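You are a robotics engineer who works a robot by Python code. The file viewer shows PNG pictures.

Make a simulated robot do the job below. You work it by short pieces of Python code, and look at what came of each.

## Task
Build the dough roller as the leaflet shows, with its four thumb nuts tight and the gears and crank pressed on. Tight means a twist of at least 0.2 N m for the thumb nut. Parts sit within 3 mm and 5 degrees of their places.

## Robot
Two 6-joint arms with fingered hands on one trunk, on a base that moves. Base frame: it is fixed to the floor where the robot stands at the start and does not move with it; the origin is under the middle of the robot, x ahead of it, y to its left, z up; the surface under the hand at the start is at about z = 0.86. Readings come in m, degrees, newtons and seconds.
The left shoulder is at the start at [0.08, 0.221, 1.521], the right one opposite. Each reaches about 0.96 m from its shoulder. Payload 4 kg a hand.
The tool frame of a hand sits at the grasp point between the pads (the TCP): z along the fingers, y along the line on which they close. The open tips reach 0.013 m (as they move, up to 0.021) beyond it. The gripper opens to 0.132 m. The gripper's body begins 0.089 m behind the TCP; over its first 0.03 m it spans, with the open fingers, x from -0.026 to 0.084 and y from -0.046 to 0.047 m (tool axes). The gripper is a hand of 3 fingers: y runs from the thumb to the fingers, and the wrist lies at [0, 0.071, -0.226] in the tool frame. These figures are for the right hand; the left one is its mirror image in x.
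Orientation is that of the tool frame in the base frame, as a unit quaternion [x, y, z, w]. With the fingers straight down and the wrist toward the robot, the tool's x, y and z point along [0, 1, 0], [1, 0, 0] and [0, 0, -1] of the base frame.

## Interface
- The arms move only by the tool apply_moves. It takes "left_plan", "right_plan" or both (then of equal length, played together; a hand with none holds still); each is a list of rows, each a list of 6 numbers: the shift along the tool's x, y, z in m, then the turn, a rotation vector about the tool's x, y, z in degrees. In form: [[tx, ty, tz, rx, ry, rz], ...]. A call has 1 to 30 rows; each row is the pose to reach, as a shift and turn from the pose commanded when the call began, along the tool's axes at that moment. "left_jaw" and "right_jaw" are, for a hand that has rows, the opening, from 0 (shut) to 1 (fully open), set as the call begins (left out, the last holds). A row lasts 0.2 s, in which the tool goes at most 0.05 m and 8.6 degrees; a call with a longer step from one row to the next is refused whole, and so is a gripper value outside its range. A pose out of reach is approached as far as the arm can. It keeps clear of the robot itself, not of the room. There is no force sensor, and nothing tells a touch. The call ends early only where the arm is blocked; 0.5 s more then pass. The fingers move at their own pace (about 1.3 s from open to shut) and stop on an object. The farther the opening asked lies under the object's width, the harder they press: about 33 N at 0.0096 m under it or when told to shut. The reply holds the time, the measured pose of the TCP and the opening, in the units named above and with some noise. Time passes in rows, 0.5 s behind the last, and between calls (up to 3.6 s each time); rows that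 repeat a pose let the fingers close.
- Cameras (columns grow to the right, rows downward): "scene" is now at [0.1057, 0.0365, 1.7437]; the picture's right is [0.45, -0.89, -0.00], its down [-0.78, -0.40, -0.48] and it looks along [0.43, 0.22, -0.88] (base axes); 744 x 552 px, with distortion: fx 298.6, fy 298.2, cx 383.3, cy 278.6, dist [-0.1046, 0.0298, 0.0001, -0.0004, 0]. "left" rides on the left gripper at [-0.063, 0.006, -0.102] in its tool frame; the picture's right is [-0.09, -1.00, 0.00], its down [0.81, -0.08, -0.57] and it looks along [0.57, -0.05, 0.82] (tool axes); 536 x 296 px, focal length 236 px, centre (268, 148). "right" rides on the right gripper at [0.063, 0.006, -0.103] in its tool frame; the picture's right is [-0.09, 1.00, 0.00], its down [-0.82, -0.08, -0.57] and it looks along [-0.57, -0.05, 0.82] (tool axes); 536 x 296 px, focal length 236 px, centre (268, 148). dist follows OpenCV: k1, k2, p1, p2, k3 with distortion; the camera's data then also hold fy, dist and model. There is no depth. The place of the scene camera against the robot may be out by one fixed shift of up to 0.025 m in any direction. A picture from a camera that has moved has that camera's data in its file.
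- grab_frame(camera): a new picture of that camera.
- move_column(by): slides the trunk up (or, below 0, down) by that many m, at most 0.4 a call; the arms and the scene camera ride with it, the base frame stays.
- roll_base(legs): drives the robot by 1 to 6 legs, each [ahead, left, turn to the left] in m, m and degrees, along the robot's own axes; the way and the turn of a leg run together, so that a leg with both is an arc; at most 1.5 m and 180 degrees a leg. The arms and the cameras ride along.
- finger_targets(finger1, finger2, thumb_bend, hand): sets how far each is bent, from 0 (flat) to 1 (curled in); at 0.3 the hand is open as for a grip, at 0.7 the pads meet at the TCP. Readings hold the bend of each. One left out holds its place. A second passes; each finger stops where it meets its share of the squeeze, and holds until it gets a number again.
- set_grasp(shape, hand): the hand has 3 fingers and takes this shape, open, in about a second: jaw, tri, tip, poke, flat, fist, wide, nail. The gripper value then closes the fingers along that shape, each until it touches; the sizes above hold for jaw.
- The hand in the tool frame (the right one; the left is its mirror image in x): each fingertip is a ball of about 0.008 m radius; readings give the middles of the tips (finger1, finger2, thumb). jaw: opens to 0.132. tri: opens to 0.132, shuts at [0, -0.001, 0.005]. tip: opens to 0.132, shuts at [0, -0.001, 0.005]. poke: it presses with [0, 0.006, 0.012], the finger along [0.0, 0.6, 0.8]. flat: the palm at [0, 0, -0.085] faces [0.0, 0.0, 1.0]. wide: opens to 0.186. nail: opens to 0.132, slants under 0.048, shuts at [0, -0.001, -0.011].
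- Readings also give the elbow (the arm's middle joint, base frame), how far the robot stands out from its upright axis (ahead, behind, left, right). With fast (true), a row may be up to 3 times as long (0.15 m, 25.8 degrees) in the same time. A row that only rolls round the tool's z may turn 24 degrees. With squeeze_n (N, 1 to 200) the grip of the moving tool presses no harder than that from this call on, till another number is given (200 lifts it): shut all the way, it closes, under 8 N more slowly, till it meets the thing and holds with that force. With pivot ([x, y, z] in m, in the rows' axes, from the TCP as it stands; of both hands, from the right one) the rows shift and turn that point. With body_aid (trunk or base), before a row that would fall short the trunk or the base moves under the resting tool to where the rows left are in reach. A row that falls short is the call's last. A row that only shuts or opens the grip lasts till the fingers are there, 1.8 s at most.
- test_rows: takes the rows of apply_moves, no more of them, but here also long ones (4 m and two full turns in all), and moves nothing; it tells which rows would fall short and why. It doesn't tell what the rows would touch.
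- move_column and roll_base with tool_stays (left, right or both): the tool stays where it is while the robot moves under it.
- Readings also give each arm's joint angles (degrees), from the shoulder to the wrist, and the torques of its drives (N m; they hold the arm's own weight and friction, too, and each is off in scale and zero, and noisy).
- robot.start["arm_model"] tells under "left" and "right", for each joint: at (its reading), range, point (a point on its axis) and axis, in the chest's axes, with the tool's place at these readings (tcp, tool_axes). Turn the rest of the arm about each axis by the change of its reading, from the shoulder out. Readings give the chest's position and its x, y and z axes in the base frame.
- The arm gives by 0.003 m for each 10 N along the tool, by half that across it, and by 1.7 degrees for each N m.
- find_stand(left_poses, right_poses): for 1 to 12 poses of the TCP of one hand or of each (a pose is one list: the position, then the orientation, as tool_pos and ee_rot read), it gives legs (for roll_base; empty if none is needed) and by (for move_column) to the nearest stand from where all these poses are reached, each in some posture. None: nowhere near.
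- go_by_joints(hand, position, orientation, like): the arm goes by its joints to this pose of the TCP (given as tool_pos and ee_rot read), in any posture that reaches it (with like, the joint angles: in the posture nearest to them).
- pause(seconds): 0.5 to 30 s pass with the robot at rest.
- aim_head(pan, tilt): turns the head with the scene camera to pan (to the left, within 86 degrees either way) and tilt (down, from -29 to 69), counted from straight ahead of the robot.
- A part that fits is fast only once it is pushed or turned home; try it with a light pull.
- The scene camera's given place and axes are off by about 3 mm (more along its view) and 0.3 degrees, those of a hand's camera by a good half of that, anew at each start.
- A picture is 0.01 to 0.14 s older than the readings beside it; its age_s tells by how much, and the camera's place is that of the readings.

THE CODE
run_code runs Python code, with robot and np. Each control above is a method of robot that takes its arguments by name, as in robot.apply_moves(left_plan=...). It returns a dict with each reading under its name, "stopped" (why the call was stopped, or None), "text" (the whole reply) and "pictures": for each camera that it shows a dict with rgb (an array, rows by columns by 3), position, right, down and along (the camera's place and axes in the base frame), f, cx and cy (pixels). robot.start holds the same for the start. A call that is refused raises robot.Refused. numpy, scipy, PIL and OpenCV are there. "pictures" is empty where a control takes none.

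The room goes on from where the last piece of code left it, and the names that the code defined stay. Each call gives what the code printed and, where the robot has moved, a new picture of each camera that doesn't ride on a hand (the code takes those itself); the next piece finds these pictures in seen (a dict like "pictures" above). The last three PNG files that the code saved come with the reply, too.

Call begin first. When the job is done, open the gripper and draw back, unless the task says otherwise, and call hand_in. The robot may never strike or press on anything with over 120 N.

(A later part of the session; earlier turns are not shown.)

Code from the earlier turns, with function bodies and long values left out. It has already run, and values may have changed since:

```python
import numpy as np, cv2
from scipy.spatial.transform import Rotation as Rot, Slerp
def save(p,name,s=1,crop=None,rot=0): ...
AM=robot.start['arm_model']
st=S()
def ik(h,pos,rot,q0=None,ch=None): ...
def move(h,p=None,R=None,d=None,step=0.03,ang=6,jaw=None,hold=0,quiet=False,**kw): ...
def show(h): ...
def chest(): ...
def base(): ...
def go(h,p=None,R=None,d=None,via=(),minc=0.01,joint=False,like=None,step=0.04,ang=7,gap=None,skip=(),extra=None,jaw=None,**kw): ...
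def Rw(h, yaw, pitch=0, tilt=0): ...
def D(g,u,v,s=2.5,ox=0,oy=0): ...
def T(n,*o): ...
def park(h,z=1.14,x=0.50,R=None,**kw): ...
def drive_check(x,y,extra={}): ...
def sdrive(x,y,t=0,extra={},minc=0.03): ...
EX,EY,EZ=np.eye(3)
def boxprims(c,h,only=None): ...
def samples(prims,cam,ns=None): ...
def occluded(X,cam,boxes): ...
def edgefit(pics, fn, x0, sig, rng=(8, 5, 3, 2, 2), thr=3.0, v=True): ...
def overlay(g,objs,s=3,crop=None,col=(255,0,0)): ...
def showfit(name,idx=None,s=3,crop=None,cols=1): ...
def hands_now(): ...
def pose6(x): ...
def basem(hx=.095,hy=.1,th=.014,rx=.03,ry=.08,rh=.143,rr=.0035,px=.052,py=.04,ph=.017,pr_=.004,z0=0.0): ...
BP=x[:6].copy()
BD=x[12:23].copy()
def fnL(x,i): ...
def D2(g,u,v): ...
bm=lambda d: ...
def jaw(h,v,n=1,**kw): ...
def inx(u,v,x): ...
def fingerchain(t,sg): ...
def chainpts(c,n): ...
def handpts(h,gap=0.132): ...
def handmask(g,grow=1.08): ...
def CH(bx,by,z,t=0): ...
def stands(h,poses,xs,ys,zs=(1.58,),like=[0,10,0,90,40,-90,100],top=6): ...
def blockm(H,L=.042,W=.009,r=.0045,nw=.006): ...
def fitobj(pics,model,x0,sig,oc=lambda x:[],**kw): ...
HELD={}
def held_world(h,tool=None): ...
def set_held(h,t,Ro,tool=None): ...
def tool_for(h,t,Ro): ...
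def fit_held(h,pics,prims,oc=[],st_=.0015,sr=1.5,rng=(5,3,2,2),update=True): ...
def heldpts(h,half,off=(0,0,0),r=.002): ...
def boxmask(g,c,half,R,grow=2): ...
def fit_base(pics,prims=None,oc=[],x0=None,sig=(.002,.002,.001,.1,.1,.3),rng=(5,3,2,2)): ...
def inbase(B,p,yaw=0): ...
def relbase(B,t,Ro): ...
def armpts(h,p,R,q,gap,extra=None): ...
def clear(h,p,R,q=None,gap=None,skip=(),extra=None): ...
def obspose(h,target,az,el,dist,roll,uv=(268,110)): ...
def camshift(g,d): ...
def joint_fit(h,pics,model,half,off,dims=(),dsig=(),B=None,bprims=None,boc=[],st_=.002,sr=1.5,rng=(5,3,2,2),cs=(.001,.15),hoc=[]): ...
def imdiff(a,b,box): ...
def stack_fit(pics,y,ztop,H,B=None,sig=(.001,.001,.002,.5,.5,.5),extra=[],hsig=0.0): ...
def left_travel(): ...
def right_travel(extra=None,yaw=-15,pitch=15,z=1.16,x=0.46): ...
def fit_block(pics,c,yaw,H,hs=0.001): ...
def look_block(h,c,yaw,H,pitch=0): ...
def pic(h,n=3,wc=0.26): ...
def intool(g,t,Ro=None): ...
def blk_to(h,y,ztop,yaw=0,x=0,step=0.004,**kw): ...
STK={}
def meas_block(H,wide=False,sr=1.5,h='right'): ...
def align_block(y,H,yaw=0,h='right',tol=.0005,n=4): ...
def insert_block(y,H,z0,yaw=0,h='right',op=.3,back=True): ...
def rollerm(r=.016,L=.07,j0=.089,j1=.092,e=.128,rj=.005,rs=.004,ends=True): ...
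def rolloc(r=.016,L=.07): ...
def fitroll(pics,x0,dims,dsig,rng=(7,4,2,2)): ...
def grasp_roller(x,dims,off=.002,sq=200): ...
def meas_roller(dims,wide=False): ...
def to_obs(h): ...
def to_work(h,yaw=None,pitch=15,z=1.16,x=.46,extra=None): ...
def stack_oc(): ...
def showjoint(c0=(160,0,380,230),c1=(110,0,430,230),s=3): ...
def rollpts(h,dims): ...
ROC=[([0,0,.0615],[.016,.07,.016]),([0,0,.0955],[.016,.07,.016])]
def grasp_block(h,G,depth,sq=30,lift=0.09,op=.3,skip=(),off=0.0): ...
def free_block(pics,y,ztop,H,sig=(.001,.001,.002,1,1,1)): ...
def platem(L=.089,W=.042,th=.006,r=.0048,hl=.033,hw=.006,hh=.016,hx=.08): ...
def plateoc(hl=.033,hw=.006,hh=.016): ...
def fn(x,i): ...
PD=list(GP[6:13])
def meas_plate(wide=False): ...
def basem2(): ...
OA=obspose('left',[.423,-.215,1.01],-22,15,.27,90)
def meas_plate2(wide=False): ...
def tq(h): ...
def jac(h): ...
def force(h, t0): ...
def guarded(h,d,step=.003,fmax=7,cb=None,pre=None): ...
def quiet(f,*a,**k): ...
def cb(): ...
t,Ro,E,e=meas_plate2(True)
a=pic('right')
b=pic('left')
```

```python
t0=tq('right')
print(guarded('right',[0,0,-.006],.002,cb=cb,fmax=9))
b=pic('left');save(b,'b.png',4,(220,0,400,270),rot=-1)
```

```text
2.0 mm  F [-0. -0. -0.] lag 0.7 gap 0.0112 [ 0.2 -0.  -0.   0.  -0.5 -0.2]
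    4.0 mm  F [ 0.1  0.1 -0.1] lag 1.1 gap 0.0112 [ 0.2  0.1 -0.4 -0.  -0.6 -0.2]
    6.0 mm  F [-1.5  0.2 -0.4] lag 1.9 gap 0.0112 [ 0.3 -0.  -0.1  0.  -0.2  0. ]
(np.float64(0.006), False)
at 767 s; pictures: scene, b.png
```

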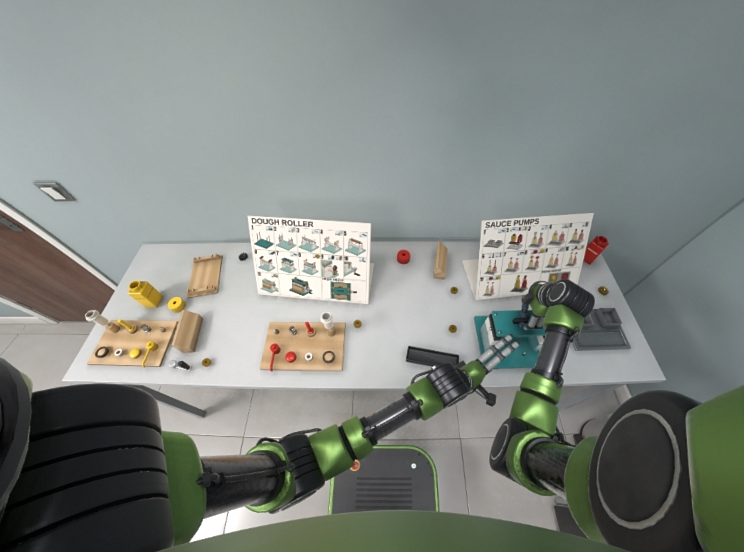

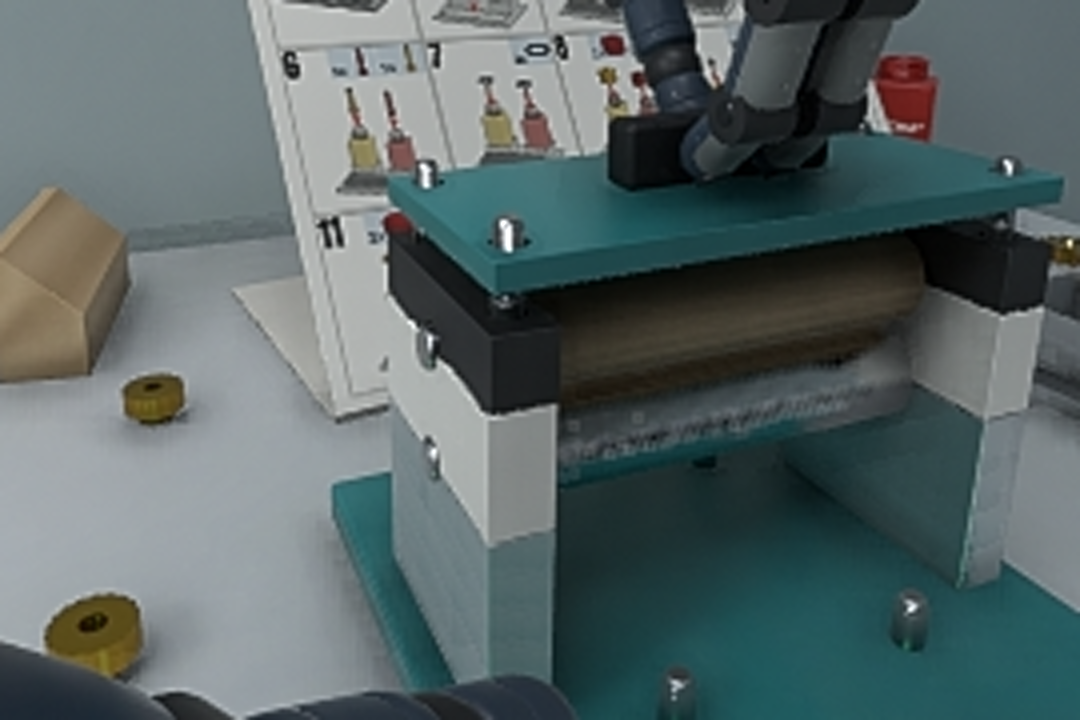

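```python
print(guarded('right',[0,0,-.016],.002,cb=cb,fmax=5))
b=pic('left');save(b,'b.png',4,(220,0,400,270),rot=-1)
```

```text
2.0 mm  F [-0. -0. -0.] lag 0.8 gap 0.0112 [ 0.2  0.  -0.6  0.2 -0.5 -0. ]
    4.0 mm  F [-1.2 -0.1  0.2] lag -0.1 gap 0.0112 [ 0.4 -0.  -1.7  0.2 -1.   0.3]
    6.0 mm  F [-1.3 -0.2  0.6] lag 1.5 gap 0.0112 [ 0.  -0.2 -1.7  0.5 -0.5  0.4]
    8.0 mm  F [-1.6 -0.3  3.4] lag 3.1 gap 0.0112 [-0.9 -0.5  2.2  1.1  1.7  0.3]
   10.0 mm  F [-2.4 -0.1  6.4] lag 3.8 gap 0.0112 [-1.2 -0.6  2.6  1.3  2.1  0.4]
(np.float64(0.01), True)
at 770 s; pictures: scene, b.png
```

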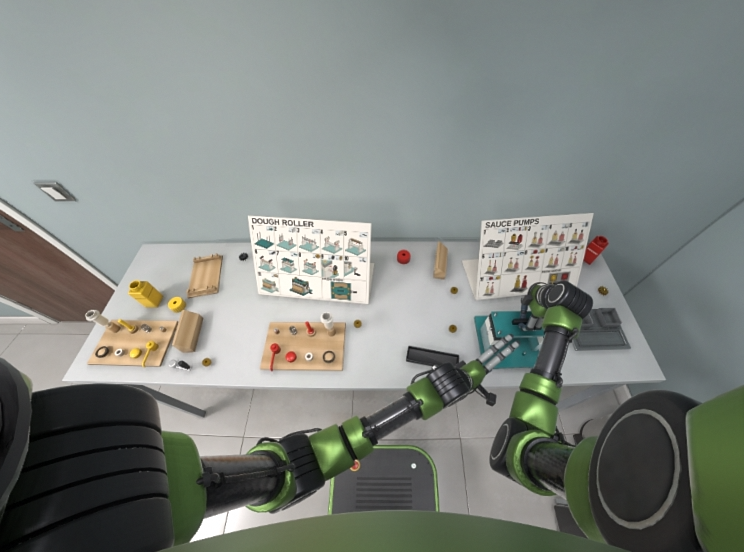

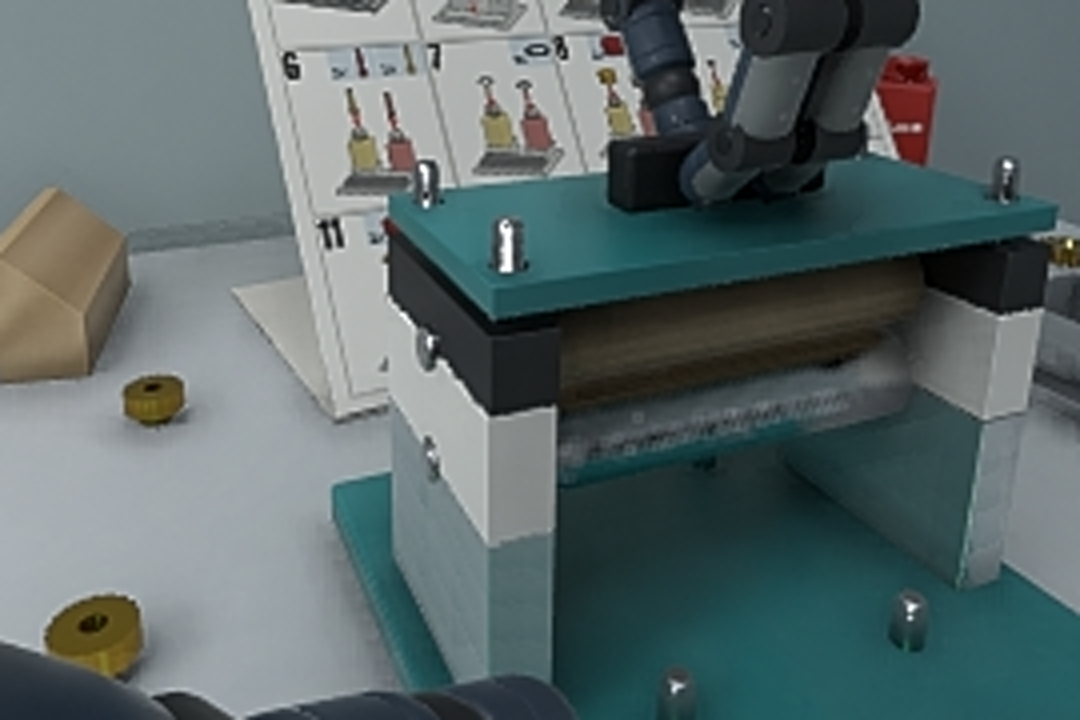

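```python
move('right',d=[0,0,.003],hold=1);jaw('right',.27);move('right',d=[0,0,.03],step=.01)
b=pic('left');save(b,'b.png',4,(220,0,400,270),rot=-1)
move('left',d=[-.02,.03,0],quiet=True)
go('right',[.423,-.235,1.07],Rw('right',-90,30),jaw=.9,gap=.12,minc=.005);a=pic('right',5);save(a,'a.png',4,(160,0,376,296))
```

```text
right pos [ 0.4245 -0.2408  1.0186] err mm [-0.2  0.1  0.9] deg [ 0.1 -0.2 -0.5] gap 0.0112 q [28.3, 4.0, 0.0, 99.1, 18.5, -69.0, 149.2]
right pos [ 0.4247 -0.2414  1.0483] err mm [-0.  -0.5  0.6] deg [ 0.  -0.3 -0.5] gap 0.0361 q [28.3, 4.6, 0.0, 103.5, 17.9, -73.5, 150.8]
check right 5 clear (0.028, 'rods', 9, 0) ikerr 0.0 maxstep 7 lim 14 q [ 12.  -2.   0. 109. -16. -61. 158.]
right pos [ 0.4241 -0.2331  1.0717] err mm [1.1 1.9 1.7] deg [-0.2 -0.2 -0.4] gap 0.1184 q [12.0, -2.8, 0.0, 110.0, -16.1, -61.0, 158.5]
at 775 s; pictures: scene, b.png, a.png
```

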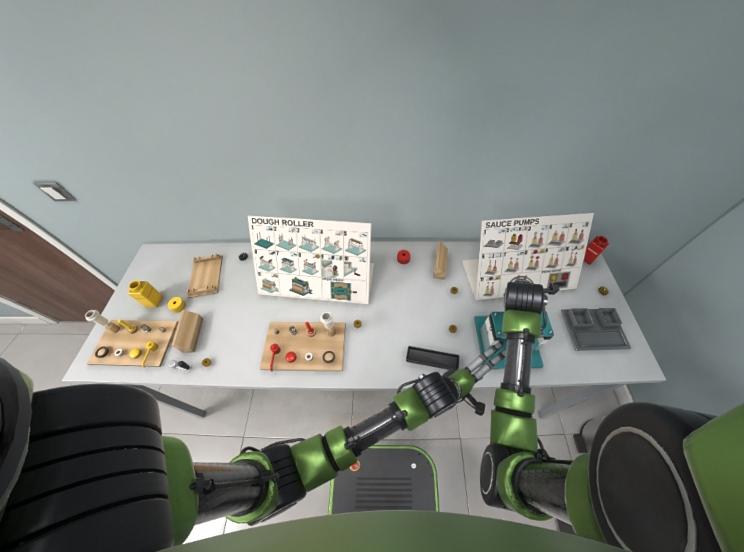

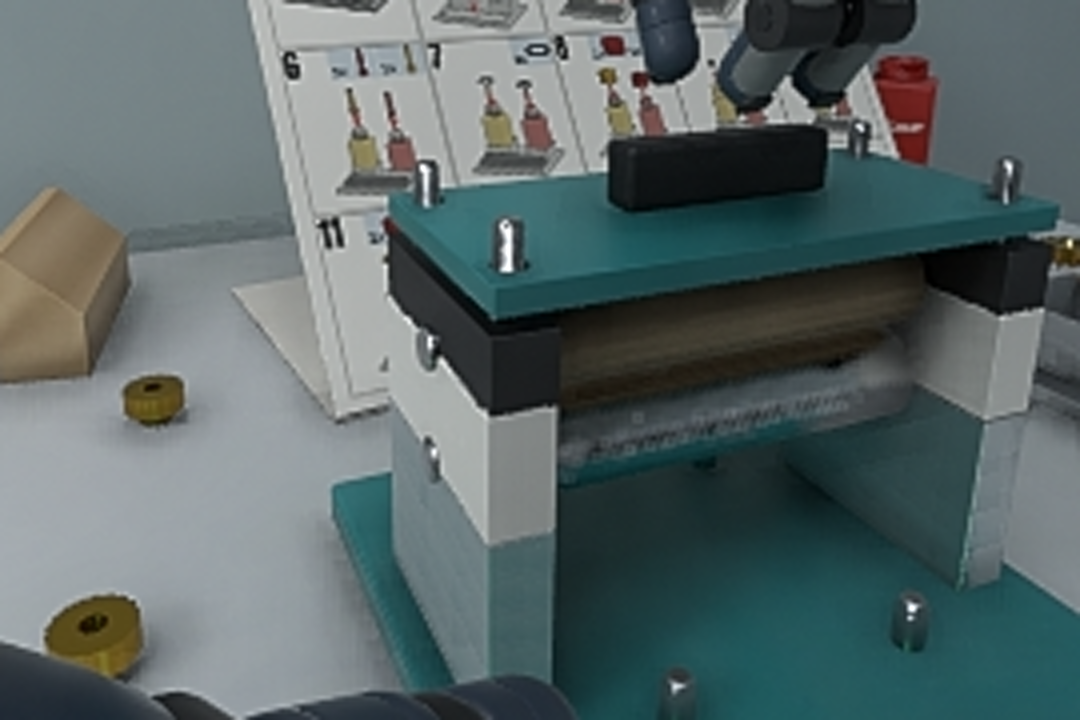

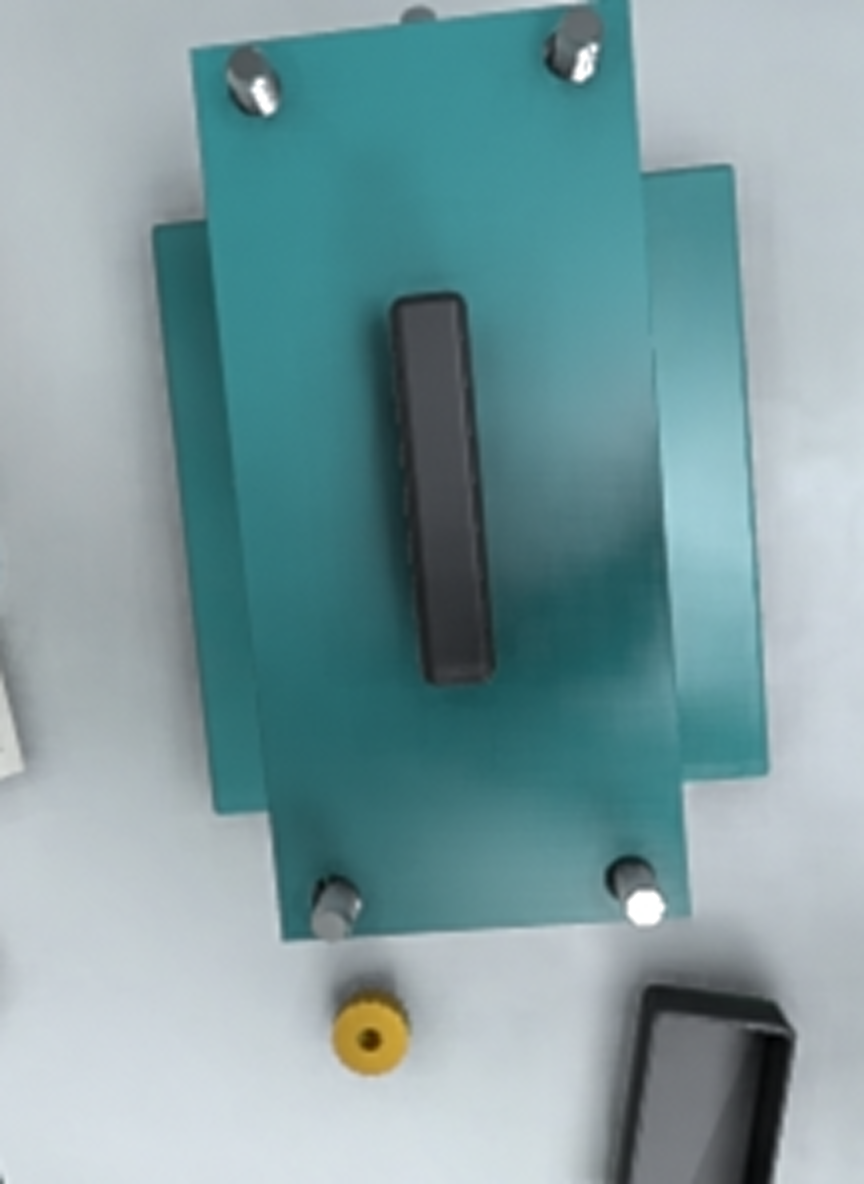

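```python
def rodtops(z0=.129,zt=.1405,r=.0037):
    P=[]
    for a in(-1,1):
        for b in(-1,1): P+=[('cyl',[a*.03,b*.08,z0],[a*.03,b*.08,zt-.002],r)]*3+[('rim',[a*.03,b*.08,zt-.0012],EZ,r)]
    return P
def fit_top(pics,z=.127):
    RB,tB=pose6(BP);bp=[p for p in basem(*BD) if p[0]=='line']+rodtops(z+.002)
    def fn(x,i):
        g=camshift(pics[i],x[6+6*i:12+6*i]);R=RB*Rot.from_rotvec(np.radians(x[3:6]))*Rot.from_euler('z',-90,degrees=True);t=tB+RB.apply(x[:3])
        roc=[([a*.08,b*.03,.008],[.004,.004,.008]) for a in(-1,1) for b in(-1,1)]
        return g,[(platem(*PD),R,t,plateoc(*PD[4:])+roc),(bp,RB,tB,[([0,0,z/2],[.044,.091,z/2+.001])])]
    x=edgefit(pics,fn,np.r_[0,0,z,0,0,0,np.zeros(6*len(pics))],np.r_[.001,.001,.002,1,1,.5,np.tile([.001]*3+[.12]*3,len(pics))],rng=(6,4,2,2))
    print('plate in base',(x[:3]*1e3).round(2),x[3:6].round(2),(x[6:].reshape(-1,6)*[1e3,1e3,1e3,1,1,1]).round(2).tolist());return x
x=fit_top([a]);x=fit_top([a,b]);showfit('a.png',[0],4,(160,0,376,296))
```

```text
fit n 365 median px 0.16 inl 0.92
plate in base [  0.82  -0.64 128.14] [-0.02 -0.11 -0.03] [[-0.23, -0.69, -0.04, -0.06, -0.01, 0.0]]
fit n 682 median px 0.25 inl 0.79
plate in base [  0.75  -0.48 127.87] [-0.09 -0.74 -0.04] [[-0.37, -0.58, -0.11, -0.07, -0.04, -0.0], [0.86, -1.33, -0.03, 0.09, 0.09, -0.05]]
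at 775 s; pictures: a.png
```

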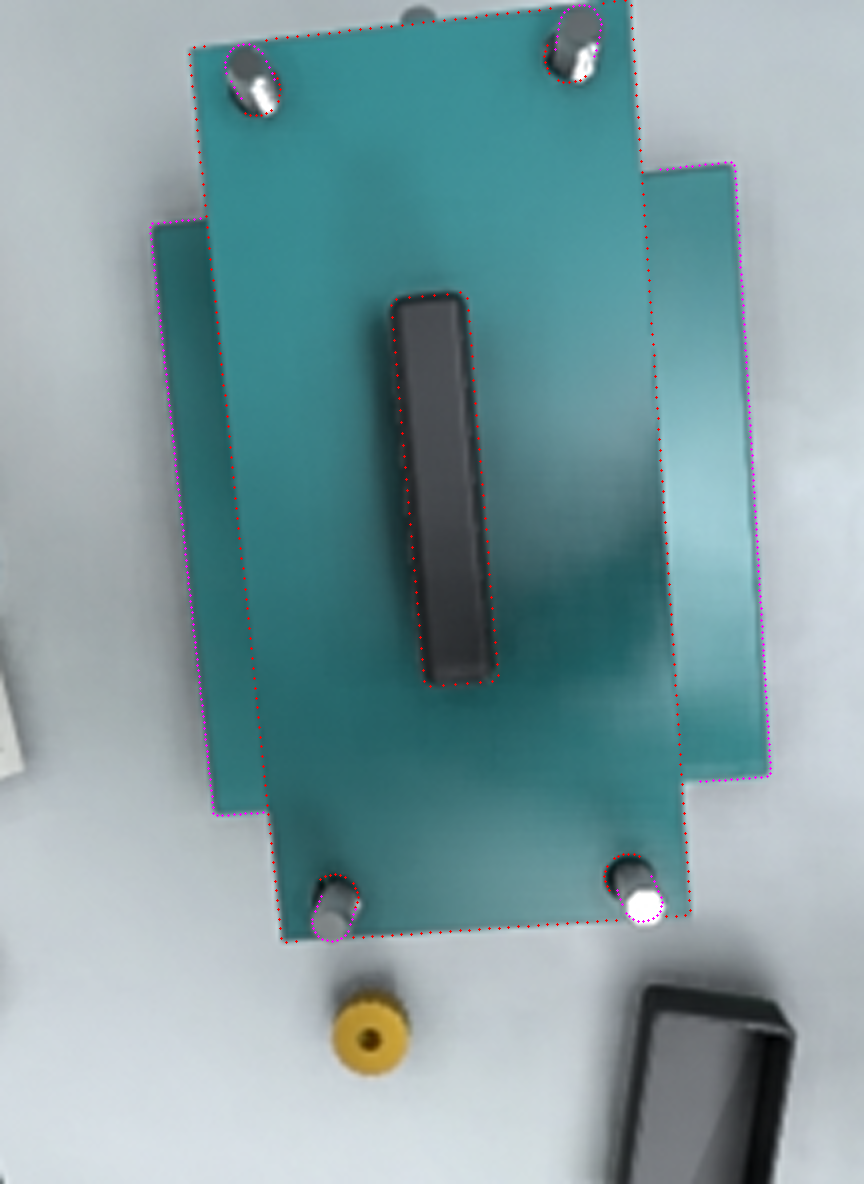

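```python
import inspect
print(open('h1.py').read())
print(PD,BD,BP,OA,STK,ROC)
print({h:np.array(AM[h]['range']).tolist() for h in AM})
a=pic('right');b=pic('left')
x=fit_top([a,b],.128)
save(a,'a.png',2);save(b,'b.png',3,(100,0,440,296),-1)
show('left');show('right');print(base(),chest()[0])
```

```text
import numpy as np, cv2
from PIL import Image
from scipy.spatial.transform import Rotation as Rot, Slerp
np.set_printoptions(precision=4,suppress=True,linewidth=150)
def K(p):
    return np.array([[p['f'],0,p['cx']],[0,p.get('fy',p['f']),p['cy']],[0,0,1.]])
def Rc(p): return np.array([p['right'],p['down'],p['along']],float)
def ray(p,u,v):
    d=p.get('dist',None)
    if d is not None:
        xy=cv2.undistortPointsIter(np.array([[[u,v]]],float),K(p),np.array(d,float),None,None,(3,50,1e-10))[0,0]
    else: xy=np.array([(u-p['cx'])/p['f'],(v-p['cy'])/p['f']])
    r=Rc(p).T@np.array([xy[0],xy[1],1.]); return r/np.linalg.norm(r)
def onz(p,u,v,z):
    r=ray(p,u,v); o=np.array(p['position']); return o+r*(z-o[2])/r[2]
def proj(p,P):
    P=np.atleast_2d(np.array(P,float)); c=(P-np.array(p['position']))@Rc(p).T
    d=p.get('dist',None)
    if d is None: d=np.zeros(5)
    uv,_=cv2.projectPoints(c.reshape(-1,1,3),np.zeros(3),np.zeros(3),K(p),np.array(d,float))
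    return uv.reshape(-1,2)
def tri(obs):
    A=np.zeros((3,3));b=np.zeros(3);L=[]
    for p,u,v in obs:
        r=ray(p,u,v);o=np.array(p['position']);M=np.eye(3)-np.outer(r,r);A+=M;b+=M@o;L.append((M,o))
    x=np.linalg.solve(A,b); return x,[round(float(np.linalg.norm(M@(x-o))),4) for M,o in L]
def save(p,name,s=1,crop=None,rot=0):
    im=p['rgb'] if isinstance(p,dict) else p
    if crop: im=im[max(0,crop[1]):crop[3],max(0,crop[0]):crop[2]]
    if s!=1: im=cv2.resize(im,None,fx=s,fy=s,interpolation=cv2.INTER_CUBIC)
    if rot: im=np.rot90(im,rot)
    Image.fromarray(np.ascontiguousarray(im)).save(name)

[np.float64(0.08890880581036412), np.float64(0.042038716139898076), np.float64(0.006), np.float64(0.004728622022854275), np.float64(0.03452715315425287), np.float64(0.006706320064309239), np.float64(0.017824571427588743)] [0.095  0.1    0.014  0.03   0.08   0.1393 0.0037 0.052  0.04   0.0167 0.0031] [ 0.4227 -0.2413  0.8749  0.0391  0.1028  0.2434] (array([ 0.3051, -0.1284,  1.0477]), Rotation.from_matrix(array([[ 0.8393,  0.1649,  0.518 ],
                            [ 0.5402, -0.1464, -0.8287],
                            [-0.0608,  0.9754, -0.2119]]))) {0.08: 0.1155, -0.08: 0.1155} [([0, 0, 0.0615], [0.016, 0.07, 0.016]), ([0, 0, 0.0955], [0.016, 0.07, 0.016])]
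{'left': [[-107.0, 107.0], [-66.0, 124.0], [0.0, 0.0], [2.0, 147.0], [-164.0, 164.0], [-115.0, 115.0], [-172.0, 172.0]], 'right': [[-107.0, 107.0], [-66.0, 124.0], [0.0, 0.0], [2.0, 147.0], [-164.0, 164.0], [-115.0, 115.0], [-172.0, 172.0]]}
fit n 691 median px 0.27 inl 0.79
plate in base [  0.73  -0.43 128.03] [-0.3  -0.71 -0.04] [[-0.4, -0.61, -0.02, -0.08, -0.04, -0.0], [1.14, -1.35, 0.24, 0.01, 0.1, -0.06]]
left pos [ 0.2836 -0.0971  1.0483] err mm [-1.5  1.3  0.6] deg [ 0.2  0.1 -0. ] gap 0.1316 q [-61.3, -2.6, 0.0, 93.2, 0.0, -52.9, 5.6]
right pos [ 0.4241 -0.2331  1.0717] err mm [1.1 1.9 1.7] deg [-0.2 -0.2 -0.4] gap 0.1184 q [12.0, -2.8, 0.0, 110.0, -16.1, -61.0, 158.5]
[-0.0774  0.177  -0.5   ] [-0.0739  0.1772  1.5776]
at 775 s; pictures: a.png, b.png
```

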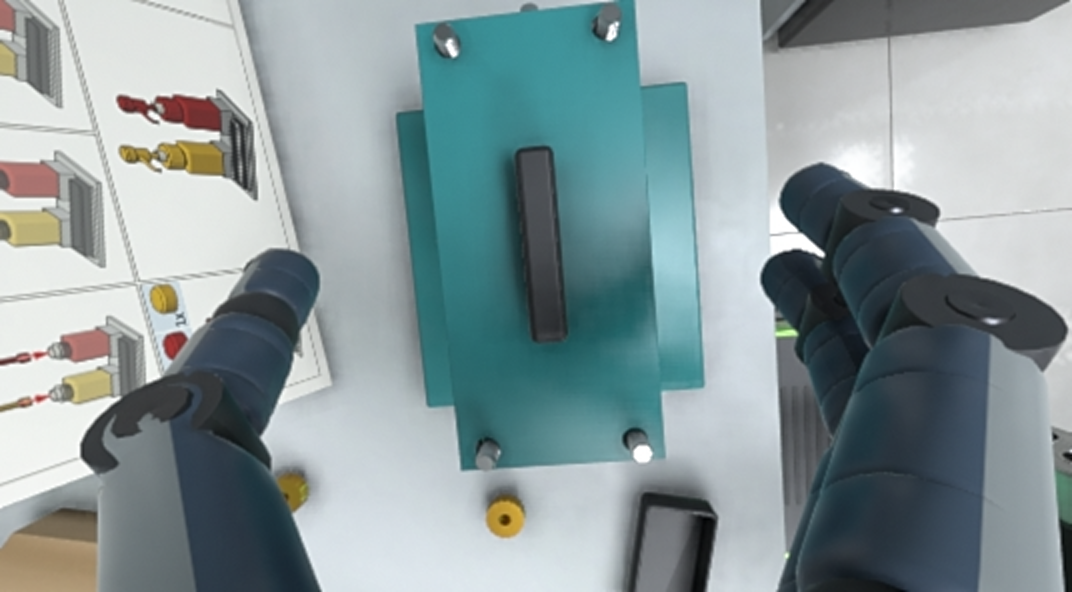

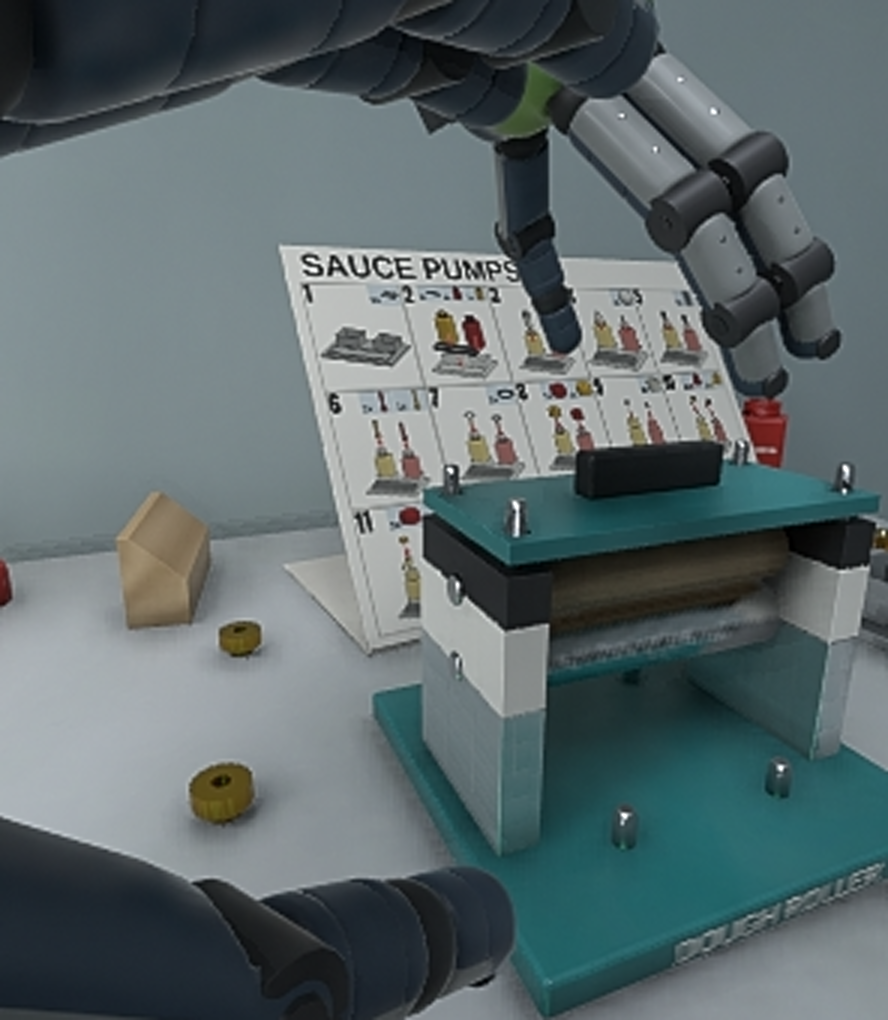

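```python
h='right'
t,Ro=inbase(BP,x[:3],-90)
R=Rw(h,-90,0)
go(h,t+[0,0,.05],R,jaw=.26,gap=.035,skip=('rods',))
go(h,t+[0,0,.0175],R,step=.01,skip=('rods',))
a=pic('right');b=pic('left');x=fit_top([a,b],.128)
# plate in tool frame using corrected camera
t,Ro=inbase(BP,x[:3],-90)
print('plate in tool',intool(a,t-x[6:9])*1e3)
showjoint()
```

```text
check right 5 clear (0.043, 'other', 36, 0) ikerr 0.0 maxstep 8 lim 16 q [ 29.   5.   0. 104.  19. -73. 151.]
right pos [ 0.4238 -0.2419  1.0541] err mm [ 0.1 -0.1  1.1] deg [ 0.1 -0.2 -0.5] gap 0.0382 q [29.2, 4.0, 0.0, 104.7, 19.2, -73.2, 151.2]
check right 4 clear (0.048, 'other', 35, 0) ikerr 0.0 maxstep 2 lim 21 q [ 29.   4.   0.  99.  20. -68. 149.]
right pos [ 0.4244 -0.2412  1.0211] err mm [0.8 0.6 0.6] deg [ 0.  -0.3 -0.5] gap 0.0347 q [29.1, 3.2, 0.0, 100.2, 19.7, -68.0, 149.4]
fit n 440 median px 0.26 inl 0.72
plate in base [  0.69  -1.74 128.47] [ 0.25 -0.3   0.04] [[-0.63, -1.51, 0.81, -0.03, -0.03, -0.03], [0.86, -3.25, 0.35, -0.27, 0.13, -0.15]]
plate in tool [ 0.0637  0.0799 18.3543]
at 778 s; pictures: scene, a.png
```

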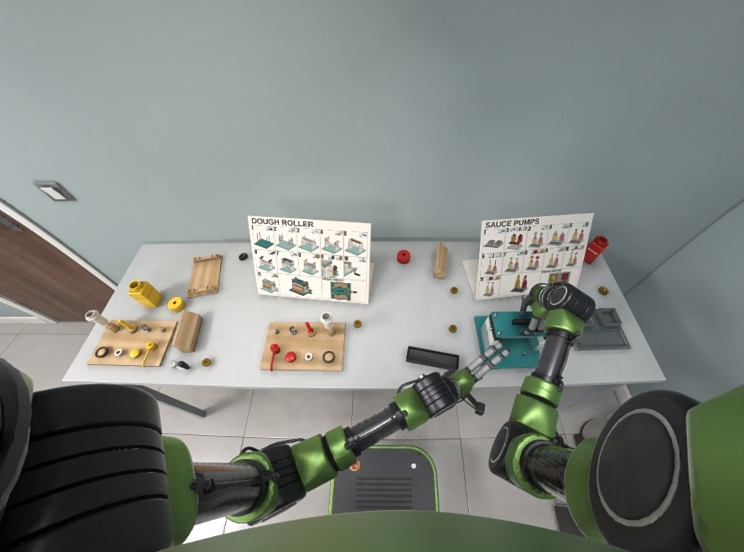

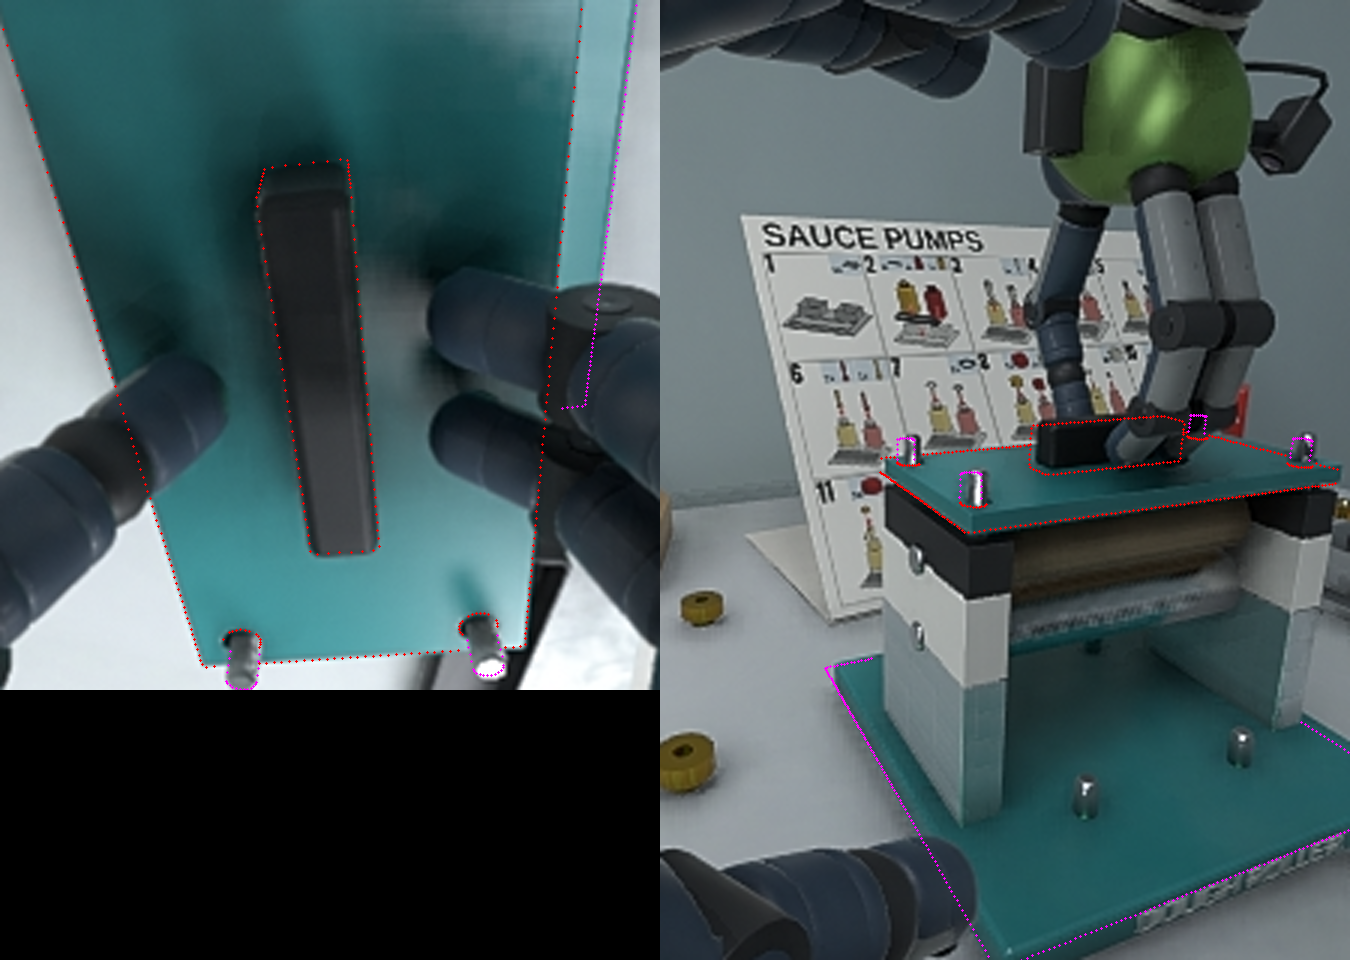

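```python
move(h,d=[0,0,-.002],hold=1)
jaw(h,0,squeeze_n=10);print(st.r['right_finger_gap'],st.r['right_fingertips'])
t0=tq(h)
move(h,d=[-.0008,.0006,.0005],hold=1);print(force(h,t0))
a=pic('right');b=pic('left');x=fit_top([a,b],.128)
save(a,'b.png',6,(210,170,350,250))
r=guarded(h,[0,0,-.004],.001,6)
a=pic('right');b=pic('left');x=fit_top([a,b],.126);showjoint()
save(a,'c.png',6,(210,170,350,250))
```

```text
right pos [ 0.4241 -0.2406  1.0193] err mm [0.4 1.2 0.8] deg [ 0.  -0.3 -0.5] gap 0.0347 q [29.1, 3.1, 0.0, 99.9, 19.8, -67.6, 149.2]
0.0098 [[0.0117, 0.0126, 0.0063], [-0.0122, 0.0131, 0.0046], [0.0, -0.0137, 0.004]]
right pos [ 0.4238 -0.2413  1.0198] err mm [ 0.9 -0.1  0.8] deg [ 0.  -0.3 -0.5] gap 0.0096 q [29.1, 3.0, 0.0, 100.1, 19.8, -67.7, 149.2]
[ 2.2471  0.0947 -3.0529]
fit n 449 median px 0.26 inl 0.76
plate in base [  0.2   -0.03 127.95] [-0.24 -0.8   0.08] [[-0.52, -0.69, 0.24, -0.05, 0.02, -0.08], [1.11, -1.08, 0.16, -0.01, 0.1, -0.06]]
    1.0 mm  F [-0. -0. -0.] lag 1.7 gap 0.0096 
    2.0 mm  F [-0.2 -0.1  2.3] lag 2.5 gap 0.0096 
    3.0 mm  F [-0.5 -0.3  4.7] lag 3.3 gap 0.0097 
    4.0 mm  F [-0.9 -0.4  6.8] lag 2.4 gap 0.0097 
fit n 427 median px 0.29 inl 0.70
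plate in base [  0.2   -1.87 127.93] [ 0.22 -0.47  0.26] [[-0.36, -1.52, 1.71, 0.0, -0.01, -0.05], [1.51, -3.71, -0.16, -0.25, 0.13, -0.16]]
at 783 s; pictures: scene, b.png, a.png, c.png
```

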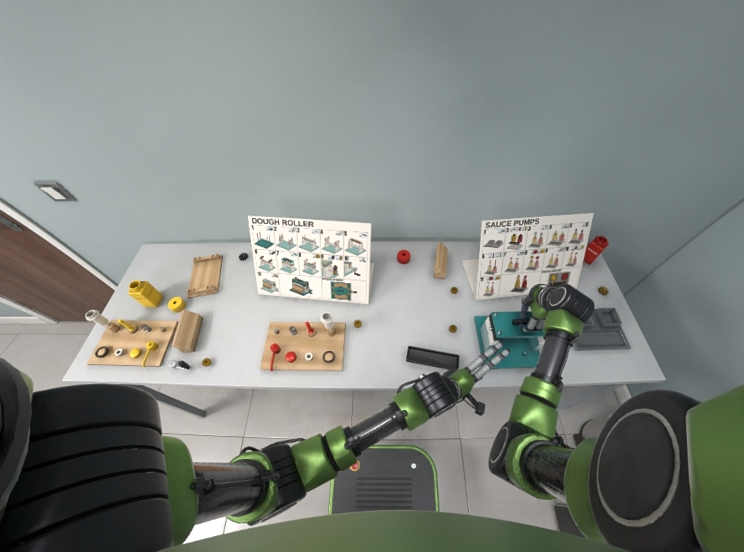

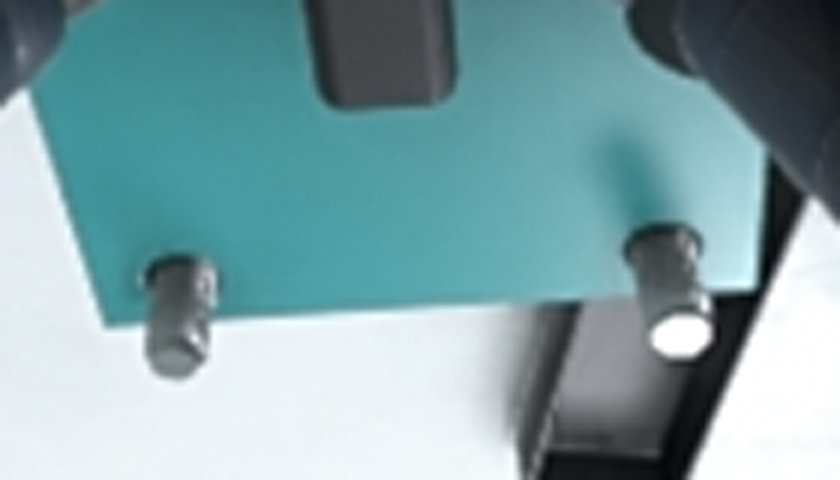

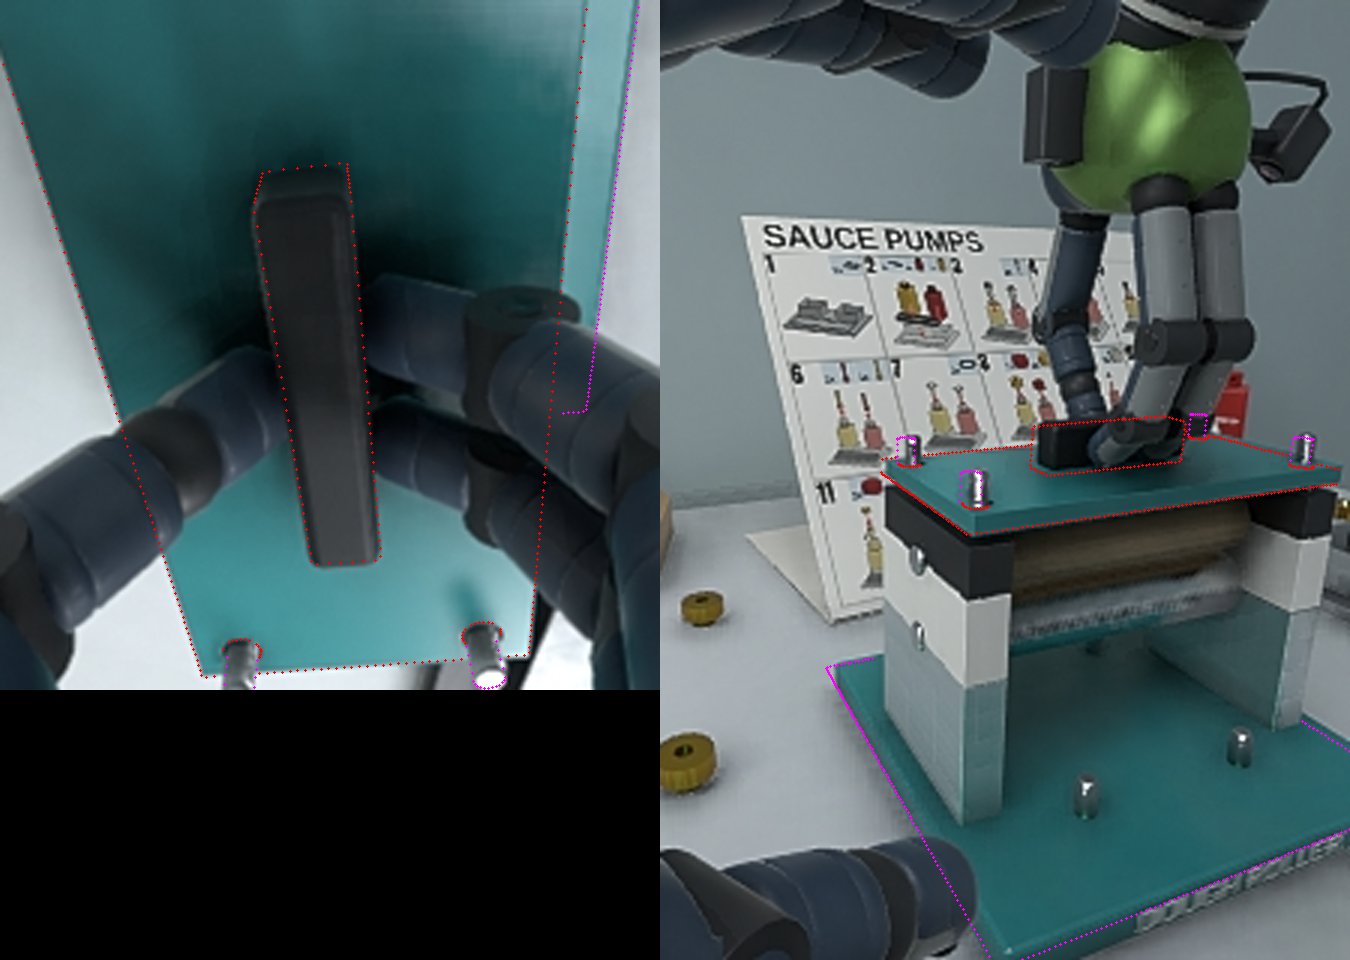

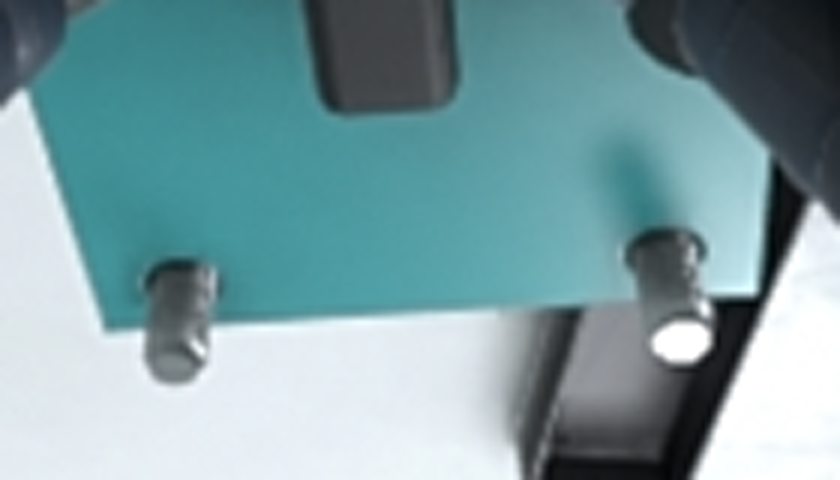

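```python
move('right',d=[0,0,.002],hold=1)
for az in(-20,-35,-50,-68,-80):
  for dist in (.12,.15,.18):
    p,R=obspose('left',[.41,-.16,.994],az,0,dist,90,uv=(268,100))
    q,e=ik('left',p,R);print(az,dist,p,round(e,1),q.round(0),clear('left',p,R,q))
```

```text
right pos [ 0.4239 -0.2413  1.0175] err mm [ 1.  -0.1  0.5] deg [-0.1 -0.2 -0.5] gap 0.0097 q [29.1, 3.1, 0.0, 99.8, 19.7, -67.5, 149.2]
-20 0.12 [ 0.418  -0.1447  0.9937] 0.0 [-52.  19.   0.  47.  -4. -16.  -2.] (-0.002, 'rods', 18)
-20 0.15 [ 0.3924 -0.129   0.9937] 0.0 [-53.  13.   0.  56.  -6. -19.   1.] (0.013, 'rods', 18)
-20 0.18 [ 0.3668 -0.1133  0.9937] 0.0 [-55.   8.   0.  63.  -9. -21.   5.] (0.029, 'rods', 18)
-35 0.12 [ 0.4217 -0.1472  0.9937] 0.0 [-45.  23.   0.  41.  47. -22. -65.] (-0.007, 'rods', 18)
-35 0.15 [ 0.401  -0.1255  0.9937] 0.0 [-44.  16.   0.  52.  41. -25. -58.] (0.015, 'rods', 18)
-35 0.18 [ 0.3804 -0.1037  0.9937] 0.0 [-44.  10.   0.  60.  38. -27. -55.] (0.036, 'drip', 20)
-50 0.12 [ 0.4246 -0.1507  0.9937] 2.5 [ -39.   39.    0.   12.   74.  -31. -108.] (-0.009, 'rods', 18)
-50 0.15 [ 0.4103 -0.1243  0.9937] 0.0 [-38.  26.   0.  36.  60. -37. -91.] (0.014, 'rods', 18)
-50 0.18 [ 0.396  -0.098   0.9937] 0.0 [-36.  19.   0.  48.  56. -41. -87.] (0.035, 'drip', 20)
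-68 0.12 [ 0.4267 -0.1557  0.9937] 32.3 [ -37.   42.    0.   12.   61.  -41. -106.] (-0.01, 'rods', 19)
-68 0.15 [ 0.4213 -0.1262  0.9937] 21.7 [ -34.   41.    0.   12.   63.  -45. -111.] (0.01, 'rods', 18)
-68 0.18 [ 0.4158 -0.0967  0.9937] 12.0 [ -31.   40.    0.   12.   64.  -49. -116.] (0.035, 'drip', 20)
-80 0.12 [ 0.4273 -0.1592  0.9937] 53.9 [ -36.   44.    0.   12.   54.  -46. -108.] (-0.01, 'rods', 19)
-80 0.15 [ 0.4281 -0.1293  0.9937] 45.6 [ -33.   44.    0.   12.   55.  -49. -112.] (0.006, 'rods', 18)
-80 0.18 [ 0.4289 -0.0993  0.9937] 38.2 [ -30.   43.    0.   12.   56.  -53. -115.] (0.036, 'rods', 18)
at 783 s; pictures: scene
```

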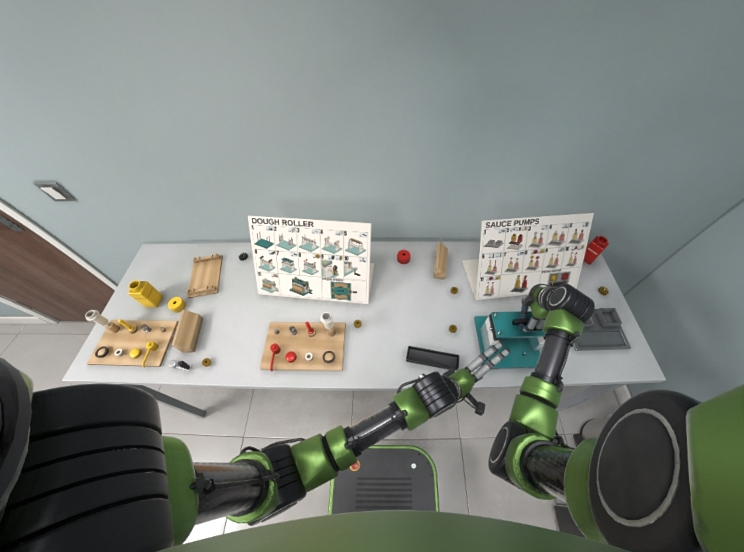

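```python
p,R=obspose('left',[.41,-.16,.994],-45,0,.165,90,uv=(268,100))
go('left',p,R,joint=True,like=[-38,19,0,48,56,-41,-87])
b=pic('left',5);save(b,'b.png',6,(170,0,370,200),-1)
```

```text
check left 7 clear (0.018, 'rods', 18, 4) ikerr 0.0 maxstep 15 lim 45 q [-39.  18.   0.  48.  53. -35. -79.]
left pos [ 0.3987 -0.1113  0.9942] err mm [-0.2  0.6  0.5] deg [0.1 0.1 0. ] gap 0.1316 q [-39.3, 17.4, 0.0, 50.1, 51.9, -35.1, -78.0]
at 785 s; pictures: scene, b.png
```

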